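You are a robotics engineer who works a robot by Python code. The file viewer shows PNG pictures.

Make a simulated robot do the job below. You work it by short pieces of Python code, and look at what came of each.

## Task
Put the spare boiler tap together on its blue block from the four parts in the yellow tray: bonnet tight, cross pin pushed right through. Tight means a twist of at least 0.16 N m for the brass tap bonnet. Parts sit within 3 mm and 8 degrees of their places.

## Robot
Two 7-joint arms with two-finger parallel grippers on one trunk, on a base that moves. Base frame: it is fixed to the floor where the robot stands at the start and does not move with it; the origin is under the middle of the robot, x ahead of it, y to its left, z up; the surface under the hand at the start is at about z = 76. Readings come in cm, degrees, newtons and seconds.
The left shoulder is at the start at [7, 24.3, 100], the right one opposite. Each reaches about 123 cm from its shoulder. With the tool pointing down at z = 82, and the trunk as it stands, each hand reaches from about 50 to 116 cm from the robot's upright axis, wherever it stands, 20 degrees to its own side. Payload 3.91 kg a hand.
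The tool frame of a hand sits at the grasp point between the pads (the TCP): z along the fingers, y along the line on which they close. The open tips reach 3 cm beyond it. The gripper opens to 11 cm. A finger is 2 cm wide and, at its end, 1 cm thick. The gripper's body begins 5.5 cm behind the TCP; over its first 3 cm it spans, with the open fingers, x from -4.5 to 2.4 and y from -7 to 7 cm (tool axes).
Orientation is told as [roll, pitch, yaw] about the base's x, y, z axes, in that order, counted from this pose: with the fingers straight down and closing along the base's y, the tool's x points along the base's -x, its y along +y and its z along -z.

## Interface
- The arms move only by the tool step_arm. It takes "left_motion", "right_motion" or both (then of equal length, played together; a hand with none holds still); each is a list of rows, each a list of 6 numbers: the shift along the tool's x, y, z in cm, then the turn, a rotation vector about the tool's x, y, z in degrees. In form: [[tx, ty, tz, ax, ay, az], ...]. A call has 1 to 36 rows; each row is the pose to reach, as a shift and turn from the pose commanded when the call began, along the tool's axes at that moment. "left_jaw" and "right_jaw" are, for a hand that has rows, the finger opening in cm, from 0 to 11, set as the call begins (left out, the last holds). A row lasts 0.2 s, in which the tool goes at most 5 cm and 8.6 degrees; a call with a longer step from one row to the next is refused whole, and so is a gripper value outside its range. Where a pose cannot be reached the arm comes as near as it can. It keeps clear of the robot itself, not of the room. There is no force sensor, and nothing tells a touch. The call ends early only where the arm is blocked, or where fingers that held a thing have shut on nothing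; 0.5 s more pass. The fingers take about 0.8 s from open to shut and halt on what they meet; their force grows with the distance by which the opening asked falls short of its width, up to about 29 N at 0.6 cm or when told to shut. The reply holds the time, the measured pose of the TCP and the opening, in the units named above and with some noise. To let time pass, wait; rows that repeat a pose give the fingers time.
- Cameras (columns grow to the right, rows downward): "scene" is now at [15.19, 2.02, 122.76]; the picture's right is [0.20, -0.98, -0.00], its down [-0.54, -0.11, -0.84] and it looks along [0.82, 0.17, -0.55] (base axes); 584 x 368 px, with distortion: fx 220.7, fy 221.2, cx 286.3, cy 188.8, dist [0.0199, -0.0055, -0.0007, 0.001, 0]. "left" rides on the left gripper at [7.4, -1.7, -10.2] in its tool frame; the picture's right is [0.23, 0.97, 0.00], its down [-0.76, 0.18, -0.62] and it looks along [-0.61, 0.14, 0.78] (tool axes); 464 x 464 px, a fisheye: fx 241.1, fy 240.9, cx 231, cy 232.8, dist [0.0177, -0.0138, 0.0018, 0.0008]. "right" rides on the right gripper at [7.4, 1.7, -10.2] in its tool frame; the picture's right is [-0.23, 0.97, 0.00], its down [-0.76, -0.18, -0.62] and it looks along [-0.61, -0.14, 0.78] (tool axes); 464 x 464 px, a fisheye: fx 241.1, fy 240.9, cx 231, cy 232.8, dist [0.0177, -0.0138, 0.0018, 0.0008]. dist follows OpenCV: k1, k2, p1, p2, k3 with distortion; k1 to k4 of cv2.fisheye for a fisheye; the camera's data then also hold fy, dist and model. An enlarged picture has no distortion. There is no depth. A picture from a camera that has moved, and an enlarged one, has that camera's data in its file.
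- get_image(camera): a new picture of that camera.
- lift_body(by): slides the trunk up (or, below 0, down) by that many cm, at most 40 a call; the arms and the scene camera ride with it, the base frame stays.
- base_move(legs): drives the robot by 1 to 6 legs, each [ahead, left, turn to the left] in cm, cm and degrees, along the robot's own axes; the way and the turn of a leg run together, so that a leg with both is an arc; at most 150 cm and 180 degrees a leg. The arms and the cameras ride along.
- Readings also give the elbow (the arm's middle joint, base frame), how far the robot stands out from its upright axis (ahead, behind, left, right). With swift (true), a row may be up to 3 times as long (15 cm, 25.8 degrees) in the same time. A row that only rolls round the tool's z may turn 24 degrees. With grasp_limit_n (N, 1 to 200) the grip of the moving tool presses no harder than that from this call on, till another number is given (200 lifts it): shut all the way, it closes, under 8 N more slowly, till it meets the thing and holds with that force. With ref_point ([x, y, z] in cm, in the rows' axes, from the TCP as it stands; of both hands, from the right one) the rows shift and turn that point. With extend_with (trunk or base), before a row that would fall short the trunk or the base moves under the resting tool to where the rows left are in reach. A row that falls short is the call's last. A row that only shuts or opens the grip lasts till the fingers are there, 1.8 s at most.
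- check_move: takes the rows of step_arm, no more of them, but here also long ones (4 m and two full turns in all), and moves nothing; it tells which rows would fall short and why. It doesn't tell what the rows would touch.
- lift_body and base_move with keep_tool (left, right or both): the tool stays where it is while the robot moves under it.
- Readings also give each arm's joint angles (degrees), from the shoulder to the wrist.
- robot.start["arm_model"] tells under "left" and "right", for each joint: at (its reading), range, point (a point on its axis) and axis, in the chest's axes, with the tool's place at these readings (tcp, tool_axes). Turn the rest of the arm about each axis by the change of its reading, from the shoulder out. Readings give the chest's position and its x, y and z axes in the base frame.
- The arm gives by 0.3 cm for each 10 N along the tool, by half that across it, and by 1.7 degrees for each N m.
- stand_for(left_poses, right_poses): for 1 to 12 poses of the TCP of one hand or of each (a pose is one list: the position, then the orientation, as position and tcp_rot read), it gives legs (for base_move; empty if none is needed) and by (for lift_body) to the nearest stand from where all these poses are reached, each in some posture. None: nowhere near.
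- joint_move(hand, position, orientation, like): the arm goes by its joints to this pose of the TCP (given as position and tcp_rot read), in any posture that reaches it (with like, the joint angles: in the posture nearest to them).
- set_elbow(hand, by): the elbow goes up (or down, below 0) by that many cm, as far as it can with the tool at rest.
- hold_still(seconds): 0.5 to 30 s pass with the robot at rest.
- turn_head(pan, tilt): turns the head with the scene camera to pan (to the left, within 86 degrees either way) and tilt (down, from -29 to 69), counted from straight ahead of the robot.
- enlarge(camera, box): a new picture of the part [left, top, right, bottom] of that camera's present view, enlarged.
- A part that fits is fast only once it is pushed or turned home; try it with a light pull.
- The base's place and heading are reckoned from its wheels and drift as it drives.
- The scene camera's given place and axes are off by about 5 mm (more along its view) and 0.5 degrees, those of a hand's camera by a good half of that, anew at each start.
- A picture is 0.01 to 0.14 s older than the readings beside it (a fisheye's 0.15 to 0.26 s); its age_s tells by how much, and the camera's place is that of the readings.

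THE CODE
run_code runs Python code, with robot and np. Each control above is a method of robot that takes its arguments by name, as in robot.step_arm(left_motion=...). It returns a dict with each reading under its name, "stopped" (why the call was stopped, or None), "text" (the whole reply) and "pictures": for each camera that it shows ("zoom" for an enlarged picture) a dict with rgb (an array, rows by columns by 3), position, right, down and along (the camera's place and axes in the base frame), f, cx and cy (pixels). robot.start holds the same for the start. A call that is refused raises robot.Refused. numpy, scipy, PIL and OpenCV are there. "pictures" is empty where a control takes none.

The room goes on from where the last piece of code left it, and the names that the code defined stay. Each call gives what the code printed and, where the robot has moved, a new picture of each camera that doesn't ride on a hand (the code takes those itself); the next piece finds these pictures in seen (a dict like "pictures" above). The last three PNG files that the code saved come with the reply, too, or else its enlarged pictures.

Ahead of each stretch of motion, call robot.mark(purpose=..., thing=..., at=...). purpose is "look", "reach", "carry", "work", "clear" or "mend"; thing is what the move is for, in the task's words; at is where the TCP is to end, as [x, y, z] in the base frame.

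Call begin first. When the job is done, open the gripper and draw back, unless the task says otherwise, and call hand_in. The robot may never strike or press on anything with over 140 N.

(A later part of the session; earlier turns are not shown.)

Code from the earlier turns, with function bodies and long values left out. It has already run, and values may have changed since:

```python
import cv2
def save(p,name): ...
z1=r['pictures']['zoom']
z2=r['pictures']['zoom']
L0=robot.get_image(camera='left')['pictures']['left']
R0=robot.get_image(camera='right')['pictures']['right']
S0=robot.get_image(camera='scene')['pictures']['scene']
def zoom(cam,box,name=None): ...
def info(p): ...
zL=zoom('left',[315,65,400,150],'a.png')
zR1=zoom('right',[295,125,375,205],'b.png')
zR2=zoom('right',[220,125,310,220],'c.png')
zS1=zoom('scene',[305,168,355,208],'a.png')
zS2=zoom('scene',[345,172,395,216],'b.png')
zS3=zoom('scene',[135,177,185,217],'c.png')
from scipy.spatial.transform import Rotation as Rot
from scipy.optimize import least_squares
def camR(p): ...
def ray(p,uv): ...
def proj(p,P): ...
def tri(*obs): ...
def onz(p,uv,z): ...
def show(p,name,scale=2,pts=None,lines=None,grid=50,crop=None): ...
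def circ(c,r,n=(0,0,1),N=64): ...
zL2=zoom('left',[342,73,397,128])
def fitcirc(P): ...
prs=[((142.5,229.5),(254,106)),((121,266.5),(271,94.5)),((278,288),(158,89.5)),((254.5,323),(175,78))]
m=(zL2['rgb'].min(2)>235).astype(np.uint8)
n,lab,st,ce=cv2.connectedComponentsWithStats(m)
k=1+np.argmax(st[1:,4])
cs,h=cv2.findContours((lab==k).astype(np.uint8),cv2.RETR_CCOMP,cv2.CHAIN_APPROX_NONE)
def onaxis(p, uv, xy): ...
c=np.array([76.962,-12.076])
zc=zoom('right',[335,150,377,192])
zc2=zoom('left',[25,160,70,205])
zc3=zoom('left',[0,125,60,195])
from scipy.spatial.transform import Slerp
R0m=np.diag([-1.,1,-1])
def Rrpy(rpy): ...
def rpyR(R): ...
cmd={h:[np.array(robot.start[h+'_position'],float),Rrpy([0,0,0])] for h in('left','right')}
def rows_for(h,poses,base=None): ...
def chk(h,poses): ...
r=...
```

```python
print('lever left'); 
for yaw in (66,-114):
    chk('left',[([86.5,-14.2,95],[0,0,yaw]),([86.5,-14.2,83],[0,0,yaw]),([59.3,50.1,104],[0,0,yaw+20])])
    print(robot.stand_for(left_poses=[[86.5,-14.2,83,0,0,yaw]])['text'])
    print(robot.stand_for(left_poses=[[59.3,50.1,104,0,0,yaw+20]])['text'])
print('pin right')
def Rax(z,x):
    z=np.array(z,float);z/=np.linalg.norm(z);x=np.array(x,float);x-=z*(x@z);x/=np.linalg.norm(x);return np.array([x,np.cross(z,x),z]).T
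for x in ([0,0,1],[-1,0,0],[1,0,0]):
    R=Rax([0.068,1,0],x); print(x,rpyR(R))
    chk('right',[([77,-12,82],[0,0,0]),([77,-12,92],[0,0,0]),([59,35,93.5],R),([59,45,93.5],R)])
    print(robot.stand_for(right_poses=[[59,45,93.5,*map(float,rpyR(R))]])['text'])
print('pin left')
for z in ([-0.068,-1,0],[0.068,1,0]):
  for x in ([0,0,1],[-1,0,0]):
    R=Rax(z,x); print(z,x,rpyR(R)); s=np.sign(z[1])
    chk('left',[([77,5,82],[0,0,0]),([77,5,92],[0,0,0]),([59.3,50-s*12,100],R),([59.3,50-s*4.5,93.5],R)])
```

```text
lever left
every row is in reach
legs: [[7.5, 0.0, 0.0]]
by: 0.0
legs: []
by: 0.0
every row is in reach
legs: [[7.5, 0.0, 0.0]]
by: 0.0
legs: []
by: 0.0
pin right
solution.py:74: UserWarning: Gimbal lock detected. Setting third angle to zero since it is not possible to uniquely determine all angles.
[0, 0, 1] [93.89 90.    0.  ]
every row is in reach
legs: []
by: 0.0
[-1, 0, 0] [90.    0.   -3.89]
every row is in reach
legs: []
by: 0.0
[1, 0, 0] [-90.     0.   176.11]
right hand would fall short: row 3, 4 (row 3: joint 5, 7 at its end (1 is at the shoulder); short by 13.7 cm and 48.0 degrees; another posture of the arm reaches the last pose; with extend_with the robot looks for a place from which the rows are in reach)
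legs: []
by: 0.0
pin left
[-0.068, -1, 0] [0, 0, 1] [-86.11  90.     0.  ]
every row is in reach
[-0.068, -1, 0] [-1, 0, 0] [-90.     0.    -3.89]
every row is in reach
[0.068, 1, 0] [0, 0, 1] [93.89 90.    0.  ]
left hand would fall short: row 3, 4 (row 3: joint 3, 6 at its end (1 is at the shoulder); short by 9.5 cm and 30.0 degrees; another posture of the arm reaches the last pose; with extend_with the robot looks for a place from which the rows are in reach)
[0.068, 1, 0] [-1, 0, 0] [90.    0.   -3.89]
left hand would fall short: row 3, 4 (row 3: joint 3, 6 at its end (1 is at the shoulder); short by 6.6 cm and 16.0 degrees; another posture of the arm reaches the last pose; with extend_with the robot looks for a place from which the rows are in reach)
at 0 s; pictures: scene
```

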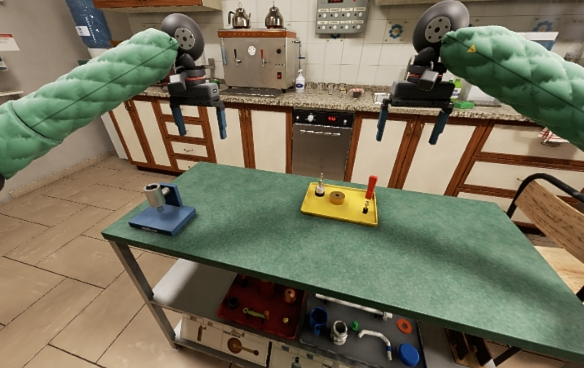

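```python
import warnings; warnings.filterwarnings('ignore')
log=[]
def asR(o): return Rrpy(o) if np.ndim(o)==1 else np.array(o)
def path(h,wps,v=3.5,w=6.5,n=None,blend=4.0,wroll=None):
    """smooth path through waypoints [(p,ori)], eased; v cm/row peak, w deg/row peak"""
    P=[cmd[h][0]]+[np.array(p,float) for p,_ in wps]; Rs=[cmd[h][1]]+[asR(o) for _,o in wps]
    ww=wroll or w
    L=[max(np.linalg.norm(P[i+1]-P[i])/v,np.degrees(Rot.from_matrix(Rs[i].T@Rs[i+1]).magnitude())/ww,1e-4) for i in range(len(P)-1)]
    S=np.r_[0,np.cumsum(L)]; sl=Slerp(S,Rot.from_matrix(np.array(Rs))); P=np.array(P)
    lin=lambda s:np.array([np.interp(s,S,P[:,k]) for k in range(3)])
    def pos(s):
        for i in range(1,len(P)-1):
            b=min(blend/v,L[i-1]*.45,L[i]*.45)
            if b>0 and abs(s-S[i])<b:
                t=(s-S[i]+b)/(2*b); return (1-t)**2*lin(S[i]-b)+2*t*(1-t)*P[i]+t*t*lin(S[i]+b)
        return lin(s)
    N=n or int(np.ceil(S[-1]+min(2,S[-1])))
    N=max(N,1); a=min(2.,N/2.)
    def prof(t):
        tot=N-a
        if t<a: return t*t/(2*a)/tot
        if t>N-a: return 1-(N-t)**2/(2*a)/tot
        return (t-a/2)/tot
    out=[]
    for i in range(1,N+1):
        s=min(S[-1],S[-1]*prof(i)); out.append((pos(s),sl(s).as_matrix()))
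    return out
def run(left=None,right=None,lj=None,rj=None,verbose=True,**kw):
    a=dict(kw); ps={'left':left,'right':right}
    n=max(len(x) for x in ps.values() if x)
    for h,x in ps.items():
        if x:
            x=list(x)+[x[-1]]*(n-len(x)); a[h+'_motion']=rows_for(h,x)
    if lj is not None:a['left_jaw']=lj
    if rj is not None:a['right_jaw']=rj
    r=robot.step_arm(**a)
    for h,x in ps.items():
        if x:
            cmd[h]=[np.array(x[-1][0],float),np.array(x[-1][1])]
            m=np.array(r[h+'_position']); Rm=Rrpy(r[h+'_tcp_rot'])
            if verbose: print(h,'n',n,'cmd',cmd[h][0],'meas-cmd',m-cmd[h][0],'rot',r[h+'_tcp_rot'],'drot',Rot.from_matrix(Rm@cmd[h][1].T).as_rotvec(degrees=True),'w',r[h+'_width'],'q',r[h+'_joint angles'],'t',r['time_s'])
    if r['stopped']: print('STOPPED',r['stopped'],r['text'])
    log.append((r,{h:[c.copy() for c in cmd[h]] for h in cmd})); return r
def hold(h,n=1): return [(cmd[h][0].copy(),cmd[h][1].copy())]*n
print(tri((zc,(329,362)),(zc2,(106,329)),(zS1,(215,51))))
robot.mark(purpose='reach',thing='valve cartridge (stem) in the yellow tray',at=[84.6,3.7,91])
r=run(left=path('left',[([84.6,3.7,94],[0,0,-3]),([84.6,3.7,91],[0,0,-3])]),lj=3.0)
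print(r['text'])
L1=robot.get_image(camera='left')['pictures']['left']; print(info(L1)); show(L1,'a.png',pts=[[84.554,3.6,84.577]])
```

```text
(array([84.146,  3.362, 85.157]), array([0.184, 0.276, 0.395]))
left n 14 cmd [84.6  3.7 91. ] meas-cmd [-0.11 -0.27  0.2 ] rot [0.3, 0.0, -2.7] drot [ 0.3   -0.015  0.3  ] w 3.01 q [96.0, 27.0, -86.6, 88.3, 94.5, -96.2, 59.0] t 4.0
time_s: 4.0
left_position: [84.49, 3.43, 91.2]
left_tcp_rot: [0.3, 0.0, -2.7]
left_width: 3.01
left_joint angles: [96.0, 27.0, -86.6, 88.3, 94.5, -96.2, 59.0]
left_elbow: [56.53, 45.35, 105.45]
right_position: [72.26, -16.18, 105.86]
right_tcp_rot: [0.0, 0.1, 0.0]
right_width: 11.01
right_joint angles: [92.5, 39.6, -64.5, 104.9, -81.0, 115.5, -112.2]
right_elbow: [50.56, -55.98, 103.41]
left joints allow a turn about the tool's z of: [230.0, -110.0]
trunk travel left (down, up): [-44.5, 49.5]
robot x, y, heading: [-0.24, -0.08, -0.0]
stands out: [90.3, 27.0, 53.7, 65.6]
chest position: [0.98, -0.03, 99.82]
chest axes: [[0.9999, 0.0, -0.011], [0.0, 1.0, 0.0009], [0.011, -0.0009, 0.9999]]
head pan, tilt: [11.6, 32.7]
{'position': array([ 77.05,   2.  , 101.48]), 'right': array([-0.179,  0.984,  0.004]), 'down': array([0.769, 0.137, 0.624]), 'along': array([ 0.613,  0.115, -0.781]), 'f': 241.1, 'cx': 231.0, 'cy': 232.8, 'fy': 240.9, 'dist': array([ 0.018, -0.014,  0.002,  0.001]), 'model': 'fisheye', 'age_s': 0.235}
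at 4 s; pictures: scene, a.png
```

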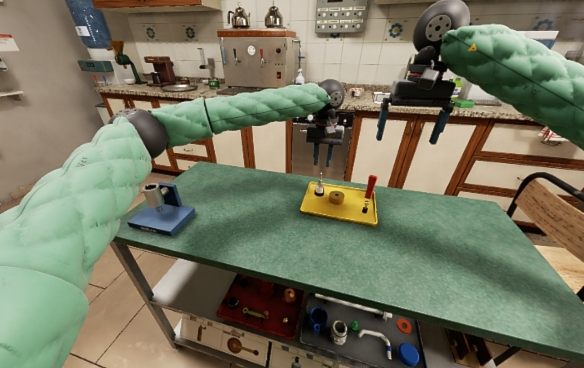

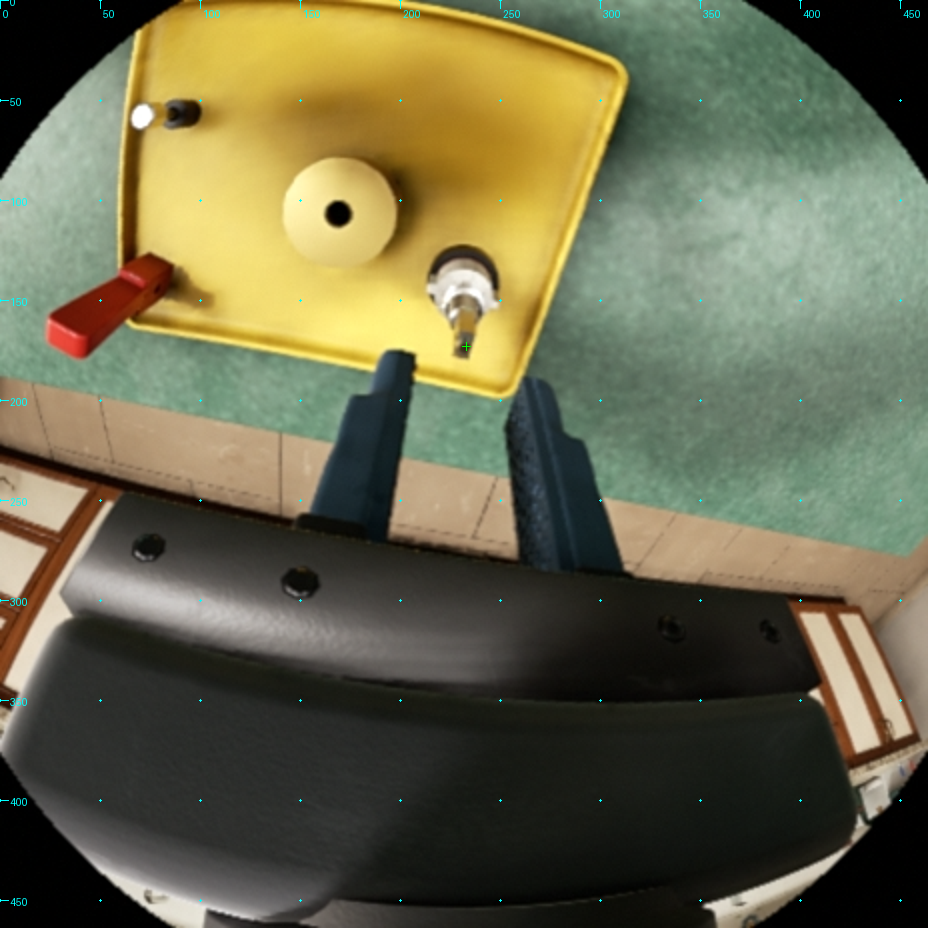

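```python
def zat(cam,P,half,name=None,scale=2,**kw):
    p=robot.get_image(camera=cam)['pictures'][cam]; u,v=proj(p,P)[0]
    H,W=p['rgb'].shape[:2]; hx=half*W/H
    u=np.clip(u,hx,W-hx); v=np.clip(v,half,H-half)
    z=zoom(cam,[u-hx,v-half,u+hx,v+half]); z['cam']=cam
    if name: show(z,name,scale=scale,**kw)
    return z
A1=zat('left',[84.6,3.5,85.5],50,'a.png')
A2=zat('scene',[84.6,3.5,86],19,'b.png')
A3=zat('right',[84.6,3.5,86],28,'c.png')
for a in(A1,A2,A3):print(info(a))
print([repr(A1[k].tolist()) for k in('right','down','along')])
```

```text
{'position': array([ 77.05,   2.  , 101.48]), 'right': array([-0.179,  0.984,  0.004]), 'down': array([0.769, 0.137, 0.624]), 'along': array([ 0.613,  0.115, -0.781]), 'f': 1031.5, 'cx': 227.1, 'cy': 479.9, 'age_s': 0.235, 'cam': 'left'}
{'position': array([ 15.38,   1.74, 122.64]), 'right': array([ 0.201, -0.98 , -0.003]), 'down': array([-0.538, -0.108, -0.836]), 'along': array([ 0.819,  0.17 , -0.549]), 'f': 2152.7, 'cx': -55.5, 'cy': 378.7, 'age_s': 0.05, 'cam': 'scene'}
{'position': array([ 64.72, -14.37, 115.98]), 'right': array([0.227, 0.974, 0.   ]), 'down': array([ 0.762, -0.177,  0.623]), 'along': array([ 0.607, -0.141, -0.782]), 'f': 1276.5, 'cx': -644.9, 'cy': 506.2, 'age_s': 0.213, 'cam': 'right'}
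['[-0.1789, 0.9839, 0.0045]', '[0.7693, 0.137, 0.6241]', '[0.6134, 0.1151, -0.7813]']
at 4 s; pictures: a.png, b.png, c.png
```

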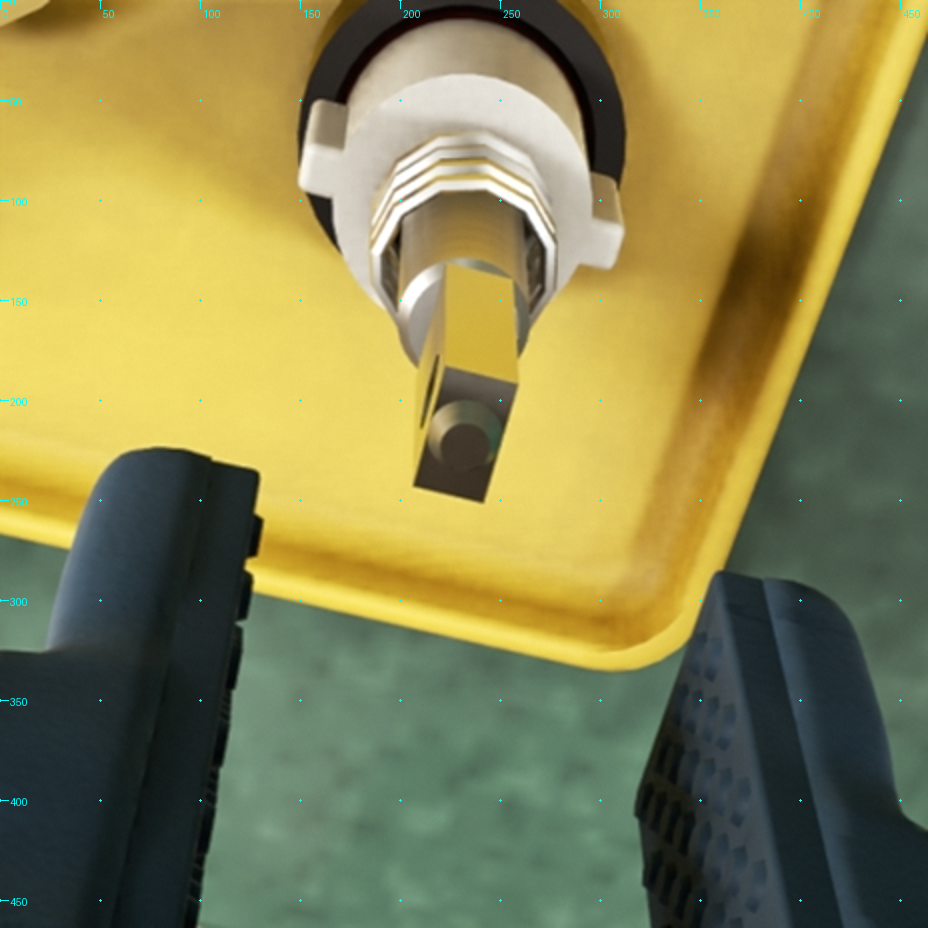

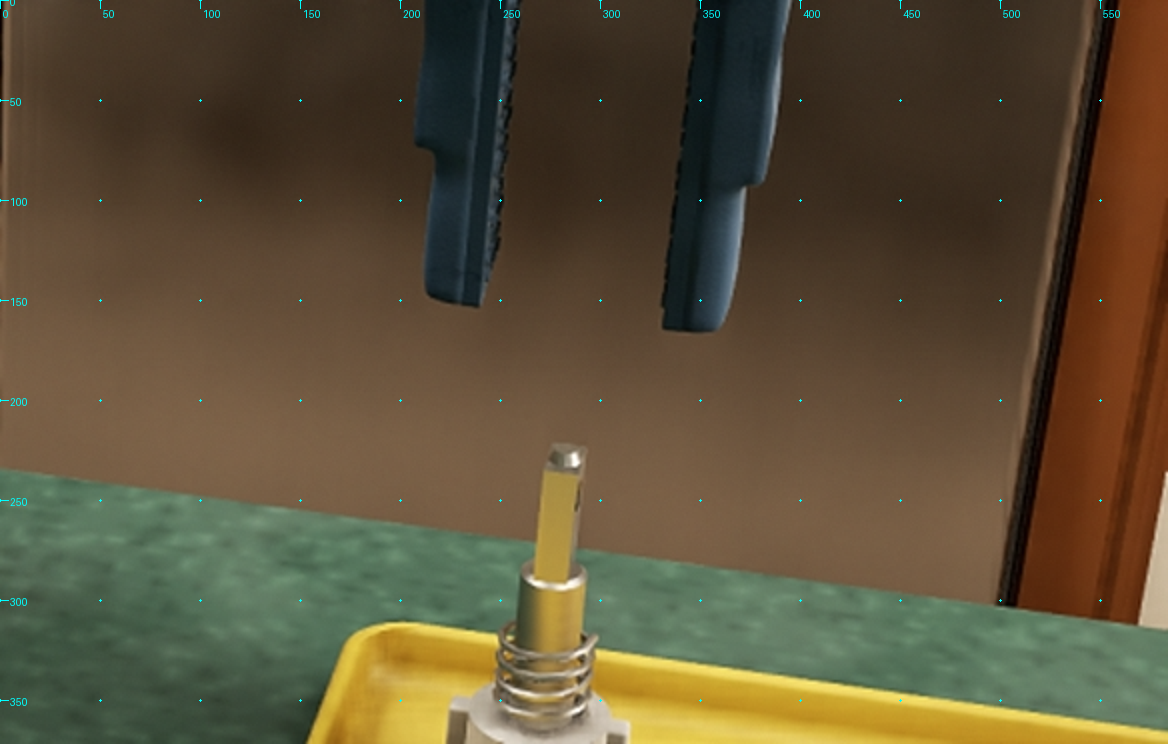

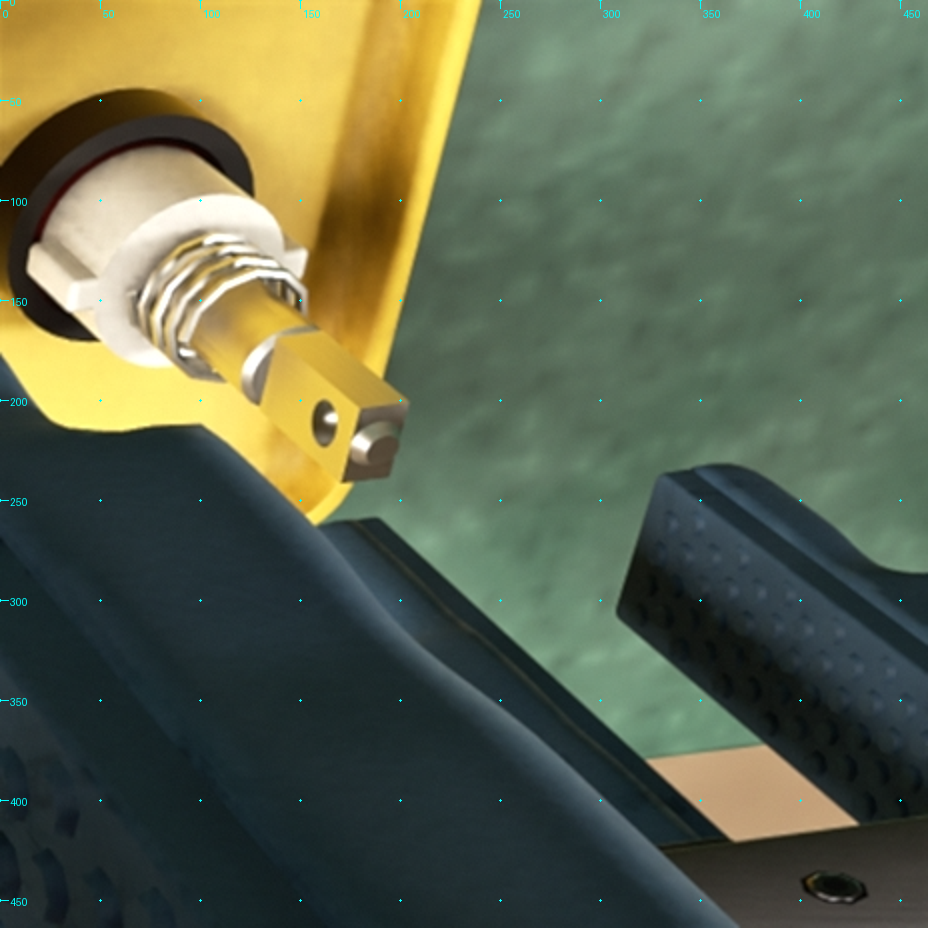

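```python
A4=zat('left',[86.5,-14.2,79.5],40,'a.png')
A5=zat('left',[77,-12,78],26,'b.png')
A6=zat('left',[81.8,-2.7,78],36,'c.png')
```

```text
at 4 s; pictures: a.png, b.png, c.png
```

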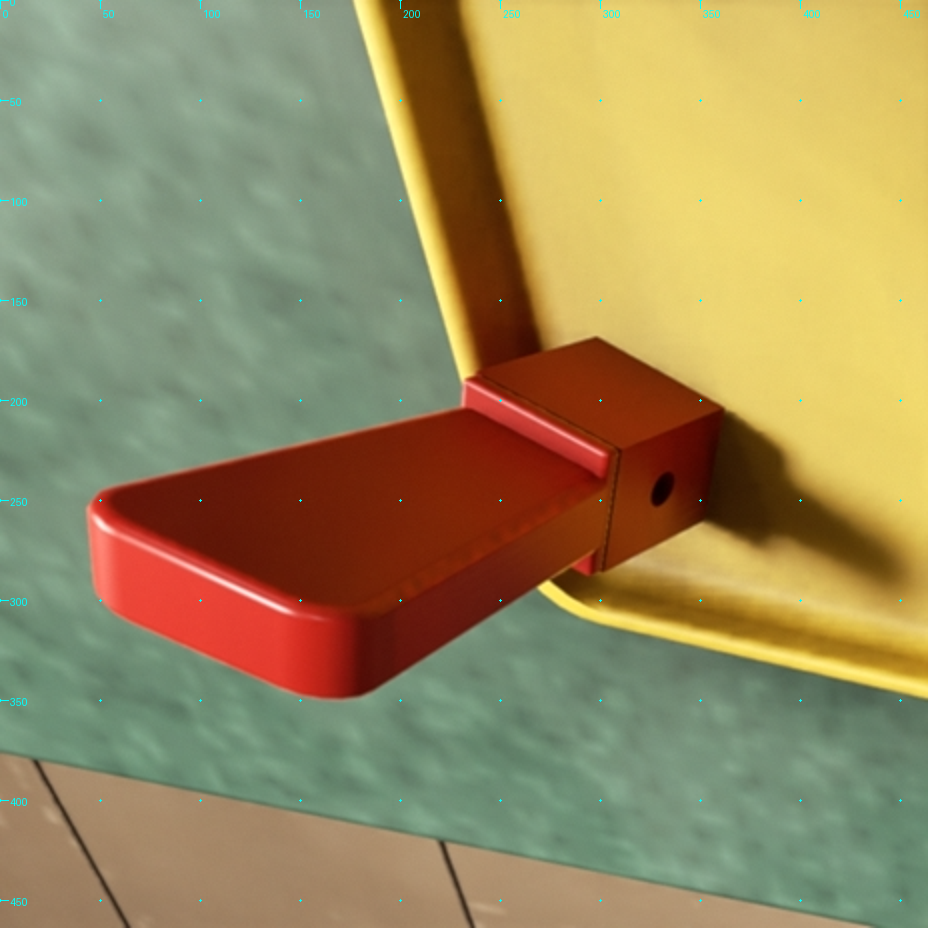

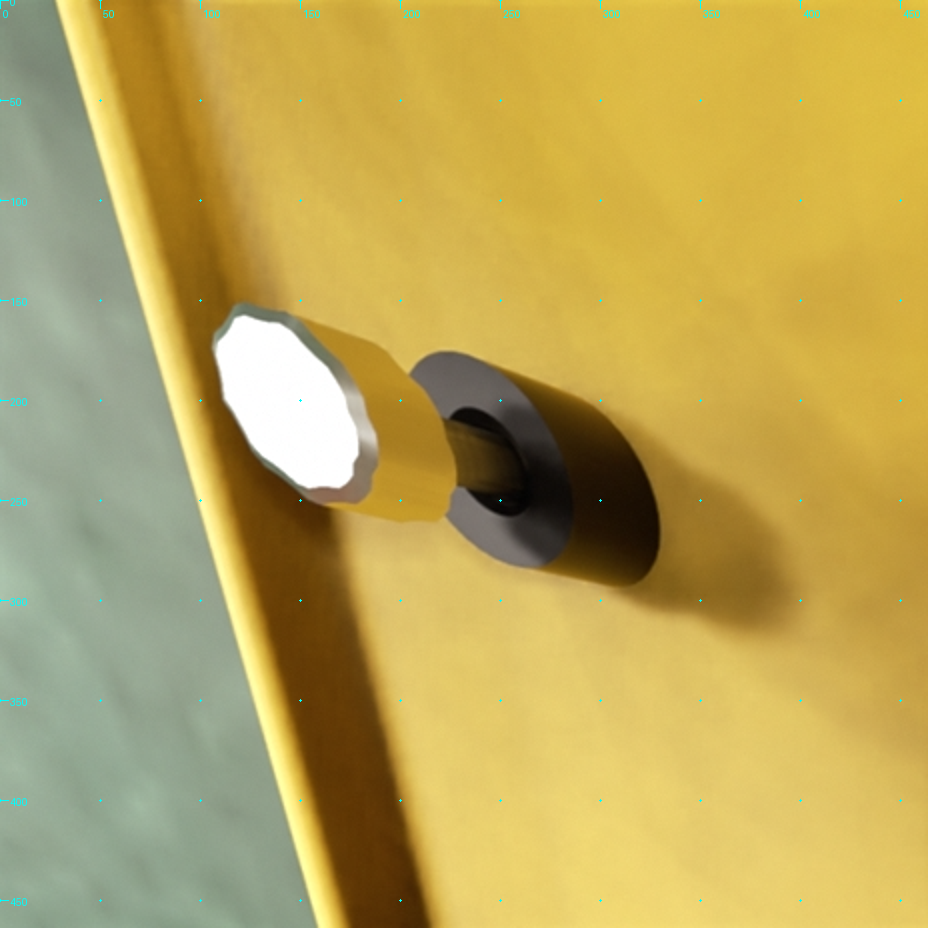

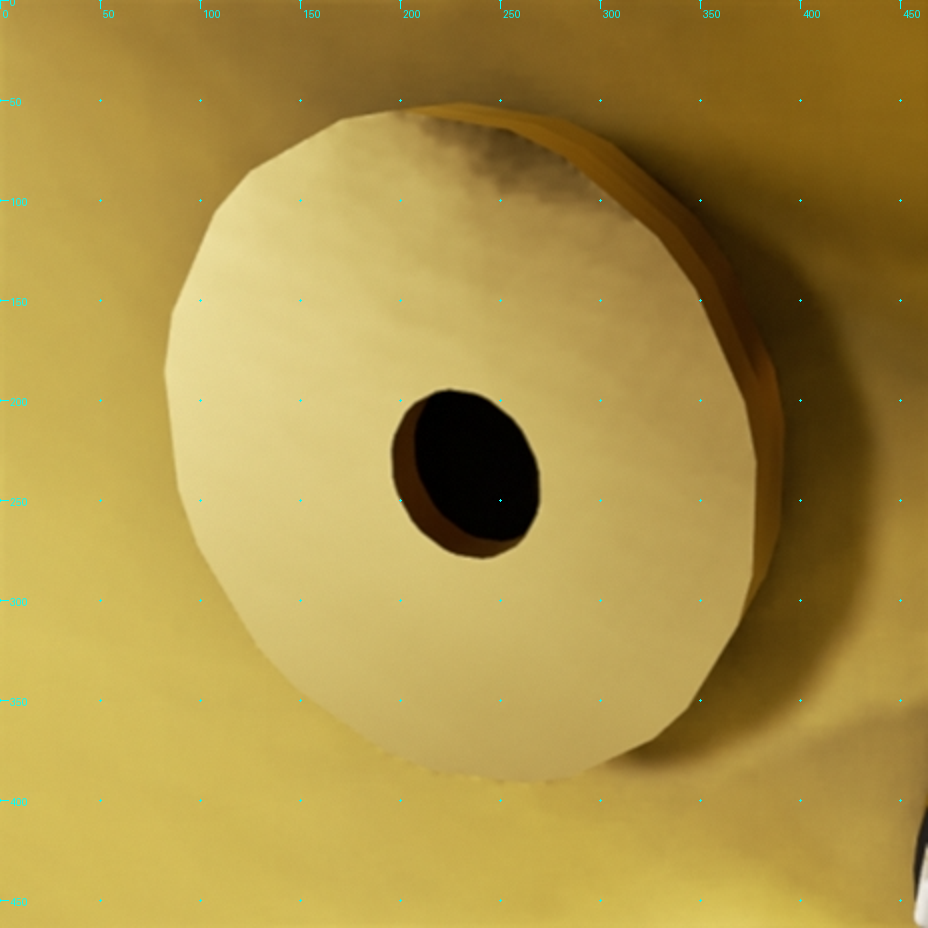

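```python
for p in (zS1,zS2,zS3,z1,z2,S0): p['cam']='scene'
for p in (zL,zL2,zc2,zc3,L0,L1): p['cam']='left'
for p in (zR1,zR2,zc,R0): p['cam']='right'
def mountR(s):
    az=np.radians(13.1)*s; t=np.radians(38.48)
    r=np.array([np.sin(az),np.cos(az),0]); a=np.array([-np.sin(t)*np.cos(az),np.sin(t)*np.sin(az),np.cos(t)])
    return np.array([r,np.cross(a,r),a]).T
MOUNT={'left':(np.array([7.4,-1.72,-10.2]),mountR(1)),'right':(np.array([7.4,1.72,-10.2]),mountR(-1))}
def vkey(p): return (p['cam'],)+tuple(np.round(p['position'],2))+tuple(np.round(p['along'],4))
OBS=[]   # (name,pic,uv,sigma)
FOBS=[]  # (handpic, sx, sy, width, pic, uv)  finger pad tip corners
def ob(name,*a,s=1.0):
    for p,uv in a: OBS.append((name,p,np.array(uv,float),s))
ob('tA',(A1,(222,182.5)),(A2,(271.5,235.5)),(A3,(180,203.5)),(zc,(313,333.5)),(zc2,(93.5,308.5)),(zS1,(219.5,62.5)))
OBS.clear()
# tang top corners: n=near(-x) f=far, m=-y p=+y
ob('t_nm',(A1,(222,182.5)),(A2,(289,237)),(A3,(180,203.5)),(zc,(313,333.5)),(zc2,(93.5,308.5)),(zS1,(220,62.5)))
ob('t_np',(A1,(258.5,191.5)),(A2,(271.5,235.5)),(A3,(204.5,200.5)),(zc,(346.5,329.5)),(zc2,(119.5,314)),(zS1,(203.5,61)))
ob('t_fm',(A1,(206.5,242.5)),(A3,(170.5,241)),(zc,(301,384)))
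ob('t_fp',(A1,(241.5,251)),(A3,(194,238)),(zc,(333.5,380.5)),(zc2,(131,346.5)))
ob('t_bnm',(A1,(223,131.5)),(A2,(283.5,291.5)),(A3,(139,168)),(zc,(257.5,286.5)),(zc2,(161.5,273)))
ob('t_bnp',(A1,(256,139.5)),(A2,(266.5,289.5)),(A3,(161,165.5)),(zc,(288,282)),(zc2,(185,278)))
ob('bonnet',(A6,(233,236.5)),(zS1,(360.5,252.3)),(zR1,(125.5,235)),(zc3,(260,279.3)))
ob('pin',(A5,(143,200.5)),(zS2,(269.5,253)),(zR2,(213,117)),s=1.5)
ob('l_bnp',(zS2,(249.5,220)),(zR2,(213.5,295.5)),(A4,(362,204)),(zc3,(134.5,291)))
ob('l_bnm',(zS2,(294.5,234.5)),(zR2,(168,288)),(A4,(298.5,168)),(zc3,(90.5,271)))
ob('l_tnp',(zS2,(263,165)),(zR2,(220.5,326.5)),(A4,(310.5,225)),(zc3,(80,307)),s=1.5)
ob('l_bfp',(A4,(352.5,260)),(zc3,(138,319.5)),s=1.5)
ob('l_holep',(A4,(331,244.5)),(zc3,(108.7,314.5)))
ob('l_holem',(zS2,(310.5,193.5)),(zR2,(164,329)),s=1.5)
for nm,(a,b) in zip(['s_nm','s_fm','s_np','s_fp'],prs): ob(nm,(zL2,a),(zS3,b))
ob('blk',(z2,(98,277)),(zL,(345,134)),s=3)
def fob(hp,w,sx,sy,*a):
    for p,uv in a: FOBS.append((hp,sx,sy,w,p,np.array(uv,float)))
fob(A1,3.0,1,-1,(A1,(130,235.5)),(A2,(331,164)),(A3,(189,258.5)))
fob(A1,3.0,1,1,(A1,(358,285)),(A2,(239.5,153)),(A3,(329.5,237)))
fob(A1,3.0,-1,1,(A1,(317.5,403)),(A3,(308,306)))
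fob(zR1,11.0,1,1,(zR1,(106.5,266))); fob(zR1,11.0,-1,1,(zR1,(106,386)))
CAL={c:np.zeros(6) for c in('scene','left','right')}; VIEW={}; PTS={}; FG=np.array([0.9,0.05,3.0])
def campose(p,cal=None,view=None):
    cal=CAL if cal is None else cal; view=VIEW if view is None else view
    if '_R' not in p: p['_R']=camR(p)
    R=p['_R']; o=np.array(p['position'],float); d=view.get(vkey(p))
    if d is not None: o=o+d[:3]; R=Rot.from_rotvec(np.radians(d[3:])).as_matrix()@R
    c=cal[p['cam']]
    return o+R@c[:3],R@Rot.from_rotvec(np.radians(c[3:])).as_matrix(),o,R
def toolpose(p,view=None):
    _,_,o,R=campose(p,None,view); m,Rm=MOUNT[p['cam']]; Rt=R@Rm.T; return o-Rt@m,Rt
def C(p):
    o,R,_,_=campose(p); q=dict(p); q.pop('_R',None); q.update(position=o,right=R[:,0],down=R[:,1],along=R[:,2]); return q
EXTRA=[]
def BA(sv=(0.04,0.06),verbose=True):
    global FG
    names=sorted({o[0] for o in OBS}); vk=sorted({vkey(o[1]) for o in OBS}|{vkey(o[4]) for o in FOBS}|{vkey(o[0]) for o in FOBS})
    rep={}
    for p in [o[1] for o in OBS]+[o[4] for o in FOBS]+[o[0] for o in FOBS]: rep[vkey(p)]=p
    for n in names:
        if n not in PTS: PTS[n]=tri(*[(C(o[1]),o[2]) for o in OBS if o[0]==n])[0]
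    cams=['scene','left','right']
    x0=np.r_[np.concatenate([CAL[c] for c in cams]),FG,np.concatenate([VIEW.get(k,np.zeros(6)) for k in vk]),np.concatenate([PTS[n] for n in names])]
    ok=[vkey(o[1]) for o in OBS]; fk=[(vkey(o[0]),vkey(o[4])) for o in FOBS]
    def un(x):
        cal={c:x[6*i:6*i+6] for i,c in enumerate(cams)}; fg=x[18:21]
        view={k:x[21+6*i:27+6*i] for i,k in enumerate(vk)}; b=21+6*len(vk)
        return cal,fg,view,{n:x[b+3*i:b+3*i+3] for i,n in enumerate(names)}
    def f(x):
        cal,fg,view,pts=un(x); cp={k:campose(rep[k],cal,view) for k in vk}; res=[]
        def pr(p,k,X):
            c=(X-cp[k][0])@cp[k][1]; return np.array([p['f']*c[0]/c[2]+p['cx'],p['f']*c[1]/c[2]+p['cy']])
        for (n,p,uv,s),k in zip(OBS,ok): res.append((pr(p,k,pts[n])-uv)/s)
        for (hp,sx,sy,w,p,uv),(k0,k) in zip(FOBS,fk):
            m,Rm=MOUNT[hp['cam']]; Rt=cp[k0][3]@Rm.T; t=cp[k0][2]-Rt@m
            res.append((pr(p,k,t+Rt@np.array([sx*fg[0],sy*(w/2+fg[1]),fg[2]]))-uv)/2)
        for c in cams: res.append(cal[c]/(np.array([.4,.4,.7,.5,.5,.5]) if c=='scene' else np.array([.25,.25,.4,.3,.3,.3])))
        res.append((fg-[.9,.05,3.0])/[.2,.08,.06])
        for k in vk: res.append(view[k]/np.array([sv[0]]*3+[sv[1]]*3))
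        for e in EXTRA: res.append(np.atleast_1d(e(pts)))
        return np.concatenate(res)
    s=least_squares(f,x0,loss='soft_l1',f_scale=2.0)
    cal,FG,view,pts=un(s.x); CAL.update(cal); VIEW.update(view); PTS.update(pts)
    rr=f(s.x)
    if verbose:
        print('cost',s.cost,'FG',FG); 
        for c in cams: print(c,CAL[c])
        for i,o in enumerate(OBS):
            if np.abs(rr[2*i:2*i+2]).max()>2: print('  res',o[0],o[1]['cam'],o[2],rr[2*i:2*i+2])
        for i,o in enumerate(FOBS):
            j=2*len(OBS)+2*i
            if np.abs(rr[j:j+2]).max()>1.5: print('  fres',o[1:4],o[4]['cam'],o[5],rr[j:j+2])
    return s
s=BA()
for k,v in VIEW.items(): print(k[0],np.array(k[1:4]),v)
for k,v in PTS.items(): print(k,v)
t,Rt=toolpose(A1); print('tool',t,rpyR(Rt))
```

```text
cost 16.509578740743017 FG [0.964 0.08  2.993]
scene [ 0.072 -0.022  0.461  0.422  0.187 -0.227]
left [ 0.041 -0.091  0.551 -0.155 -0.268 -0.222]
right [0.034 0.159 0.016 0.108 0.005 0.086]
  fres (-1, 1, 3.0) left [317.5 403. ] [ 0.407 -1.729]
left [ 61.18  34.42 114.7 ] [-0.004  0.004  0.012  0.003  0.005 -0.017]
left [ 77.05   2.   101.48] [-0.005 -0.008 -0.01  -0.016 -0.011  0.013]
right [ 64.72 -14.37 115.98] [ 0.005 -0.034 -0.007 -0.055  0.003 -0.028]
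right [ 64.75 -14.33 116.01] [0.002 0.041 0.006 0.062 0.001 0.026]
scene [ 15.19   2.02 122.76] [ 0.     0.     0.002 -0.011 -0.008  0.001]
scene [ 15.38   1.74 122.64] [ 0.001 -0.001 -0.003  0.008  0.002 -0.002]
blk [54.853 57.188 78.732]
bonnet [81.457 -2.802 79.078]
l_bfp [ 87.162 -13.56   76.774]
l_bnm [ 84.463 -14.539  76.73 ]
l_bnp [ 85.224 -12.789  76.713]
l_holem [ 85.468 -14.996  78.217]
l_holep [ 86.208 -13.211  78.18 ]
l_tnp [ 85.215 -12.798  79.471]
pin [ 76.69  -12.023  80.955]
s_fm [59.945 47.877 88.981]
s_fp [60.173 51.351 88.971]
s_nm [59.285 47.93  88.971]
s_np [59.511 51.401 88.957]
t_bnm [83.821  3.164 82.962]
t_bnp [83.867  3.758 82.947]
t_fm [84.873  3.086 85.219]
t_fp [84.914  3.678 85.237]
t_nm [83.808  3.154 85.214]
t_np [83.86   3.764 85.197]
tool [84.538  3.397 91.289] [ 0.267 -0.086 -2.783]
at 4 s; pictures: none, as the robot has not moved
```

```python
def now(h):
    p=robot.get_image(camera=h)['pictures'][h]; p['cam']=h; t,R=toolpose(p); return t,R,p
def aim(h,p,o):
    """command that should give real pose (p,o), using present offset between command and reality"""
    t,R,_=now(h); dR=cmd[h][1]@R.T
    return np.array(p,float)+cmd[h][0]-t, dR@asR(o)
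robot.mark(purpose='reach',thing='valve cartridge (stem)',at=[84.36,3.42,86.2])
r=run(left=path('left',[aim('left',[84.36,3.42,86.2],[0,0,-4.1])],v=2.0),lj=2.0)
t,R,p=now('left'); print(t,rpyR(R))
B0=zat('left',[84.36,3.42,82],50,'a.png')
```

```text
left n 5 cmd [84.422  3.723 85.911] meas-cmd [-0.132 -0.023  0.219] rot [0.0, 0.0, -4.0] drot [ 0.262 -0.099  0.317] w 2.03 q [92.7, 27.6, -87.3, 89.7, 91.9, -93.7, 58.2] t 5.2
[84.251  3.472 86.271] [ 0.    -0.008 -3.906]
at 5 s; pictures: scene, a.png
```

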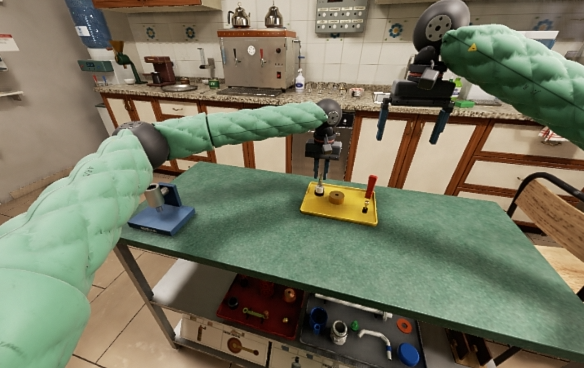

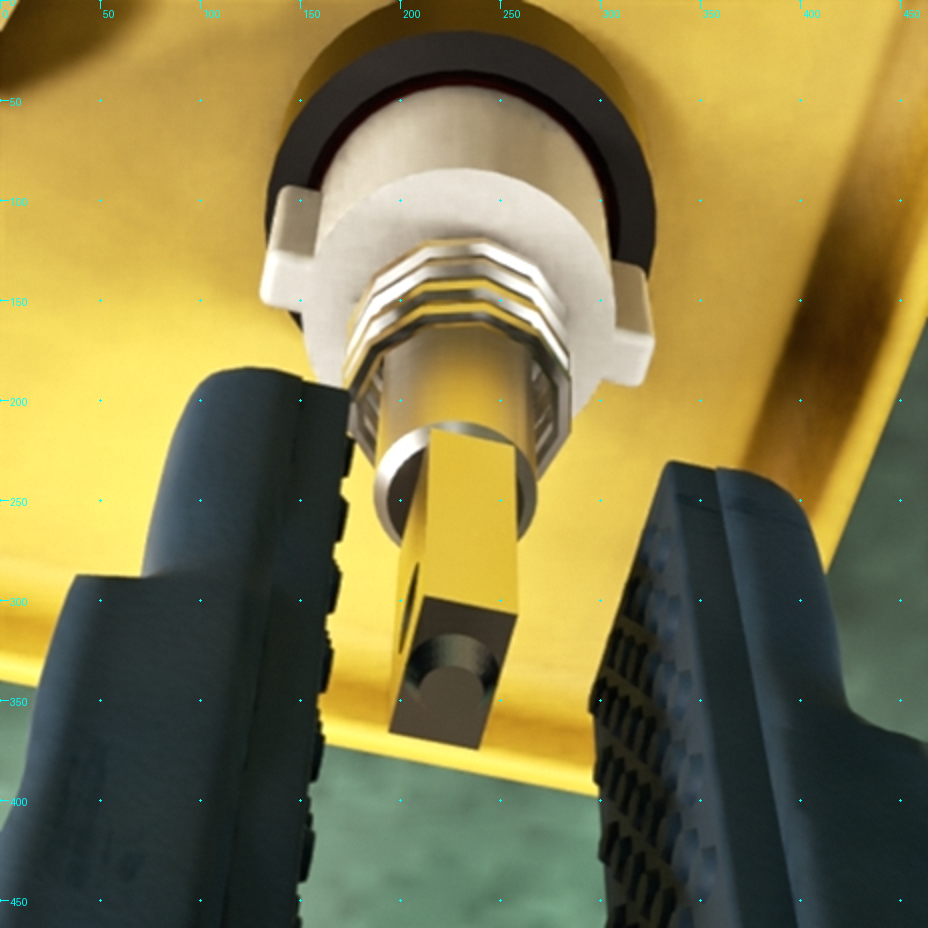

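```python
for n,uv in dict(t_nm=(211.5,297.5),t_np=(258.5,307),t_fm=(194,365.5),t_fp=(239,374.5),t_bnm=(215.5,214),t_bnp=(256.5,223.5)).items(): ob(n,(B0,uv))
fob(B0,2.02,1,-1,(B0,(175,195))); fob(B0,2.02,1,1,(B0,(333.5,230)))
s=BA()
t,Rt=toolpose(B0); print('tool',t,rpyR(Rt),VIEW[vkey(B0)])
for k in PTS:
    if k.startswith('t_'): print(k,PTS[k],(PTS[k]-t)@Rt)
tc=np.mean([PTS[k] for k in('t_nm','t_np','t_fm','t_fp')],0); print(tc,(tc-t)@Rt)
```

```text
cost 32.630938488718776 FG [0.963 0.079 2.998]
scene [ 0.109 -0.082  0.271  0.267  0.166 -0.176]
left [ 0.025 -0.013  0.539  0.111 -0.203 -0.177]
right [ 0.085  0.214  0.021  0.336 -0.193  0.023]
  fres (-1, 1, 3.0) left [317.5 403. ] [ 0.244 -2.082]
tool [84.327  3.532 86.425] [ 0.026 -0.046 -3.894] [ 0.069  0.054  0.148  0.023 -0.04   0.012]
t_bnm [83.758  3.108 82.823] [ 0.541 -0.463  3.601]
t_bnp [83.808  3.701 82.809] [0.532 0.132 3.616]
t_fm [84.821  3.035 85.06 ] [-0.525 -0.463  1.366]
t_fp [84.855  3.624 85.087] [-0.519  0.127  1.338]
t_nm [83.754  3.101 85.081] [ 0.543 -0.469  1.343]
t_np [83.806  3.706 85.064] [0.533 0.138 1.361]
[84.309  3.366 85.073] [ 0.008 -0.167  1.352]
at 5 s; pictures: none, as the robot has not moved
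```

```python
s=BA(sv=(0.08,0.08)); t,Rt=toolpose(B0); tc=np.mean([PTS[k] for k in('t_nm','t_np','t_fm','t_fp')],0); off=(tc-t)@Rt; print(t,tc,off)
r=run(left=[(cmd['left'][0]+Rt@[0,off[1],0],cmd['left'][1])]*4,lj=0.0)
B1=zat('left',[84.36,3.42,82],50,'a.png')
```

```text
cost 21.907415667275227 FG [0.964 0.078 2.996]
scene [ 0.117 -0.049  0.274  0.288  0.147 -0.115]
left [ 0.014 -0.052  0.539 -0.04  -0.164 -0.148]
right [ 0.088  0.196  0.029  0.272 -0.186  0.028]
  fres (-1, 1, 3.0) left [317.5 403. ] [ 0.235 -2.073]
[84.313  3.534 86.489] [84.35   3.375 85.037] [-0.047 -0.157  1.452]
left n 4 cmd [84.412  3.566 85.911] meas-cmd [-0.312 -0.136  0.339] rot [0.2, 0.2, -4.5] drot [ 0.477  0.084 -0.184] w 0.55 q [92.7, 27.4, -87.3, 89.5, 91.9, -93.8, 57.8] t 6.1
at 6 s; pictures: scene, a.png
```

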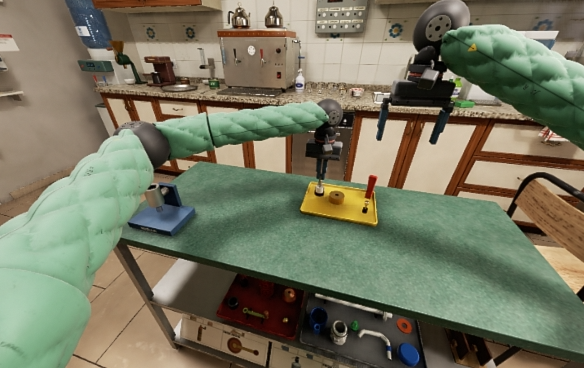

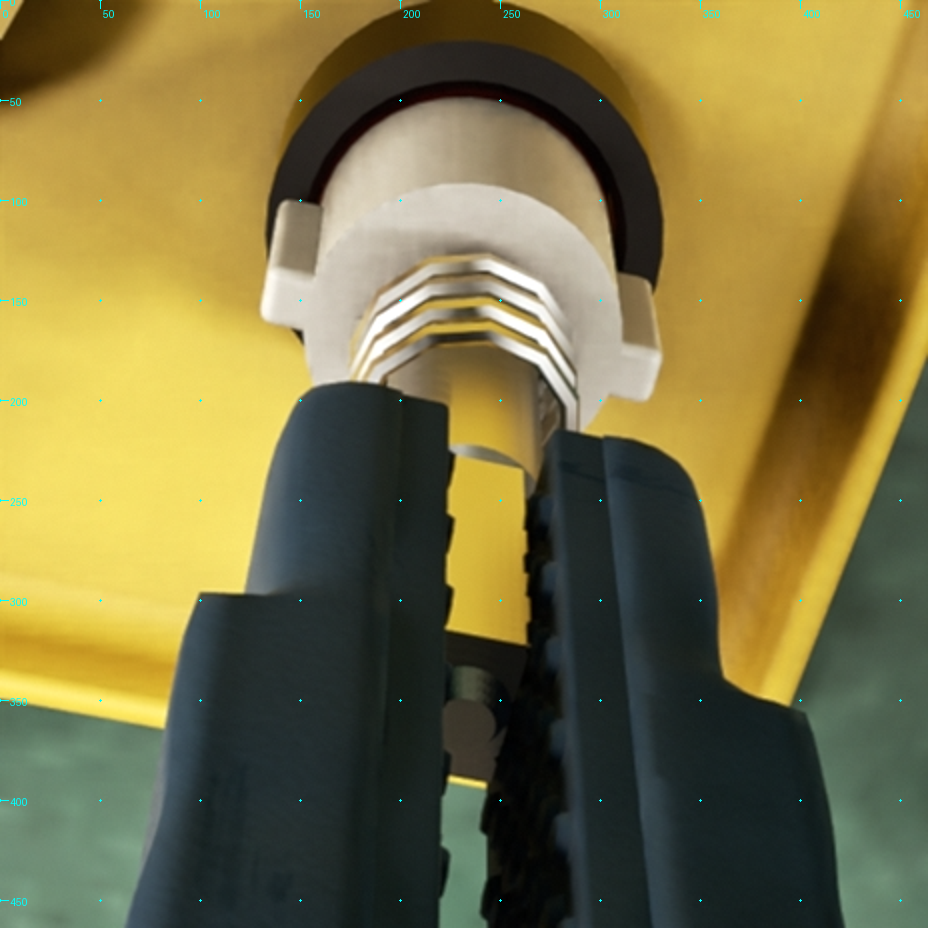

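```python
bc=np.mean([PTS[k] for k in('s_nm','s_np','s_fm','s_fp')],0); print(bc)
robot.mark(purpose='carry',thing='valve cartridge (stem) to the tap body',at=[float(bc[0]),float(bc[1]),100.6])
OFF=np.array([0.1,0.15,-0.35])  # command minus real, left
c0,Rc=cmd['left']
tgt=np.array([bc[0],bc[1],100.6])+OFF
r=run(left=path('left',[(c0+[0,0,6],Rc),(tgt+[3,-5,1.0],Rc),(tgt,Rc)],v=3.5,blend=3.0))
C1=zat('left',bc+[0,0,1.5],40,'a.png'); C2=zat('scene',bc+[0,0,4],25,'b.png')
C3=zat('left',bc+[0,0,6],55,'c.png')
print(toolpose(C1)[0],rpyR(toolpose(C1)[1]))
```

```text
[59.657 49.734 88.951]
left n 19 cmd [ 59.757  49.884 100.25 ] meas-cmd [-0.257 -0.214  0.18 ] rot [-0.1, 0.2, -4.5] drot [ 0.177  0.107 -0.183] w 0.54 q [101.1, 79.4, -78.7, 116.9, 102.1, -108.5, 35.2] t 11.0
[ 59.638  49.64  100.704] [-0.065 -0.042 -4.439]
at 11 s; pictures: scene, a.png, b.png, c.png
```

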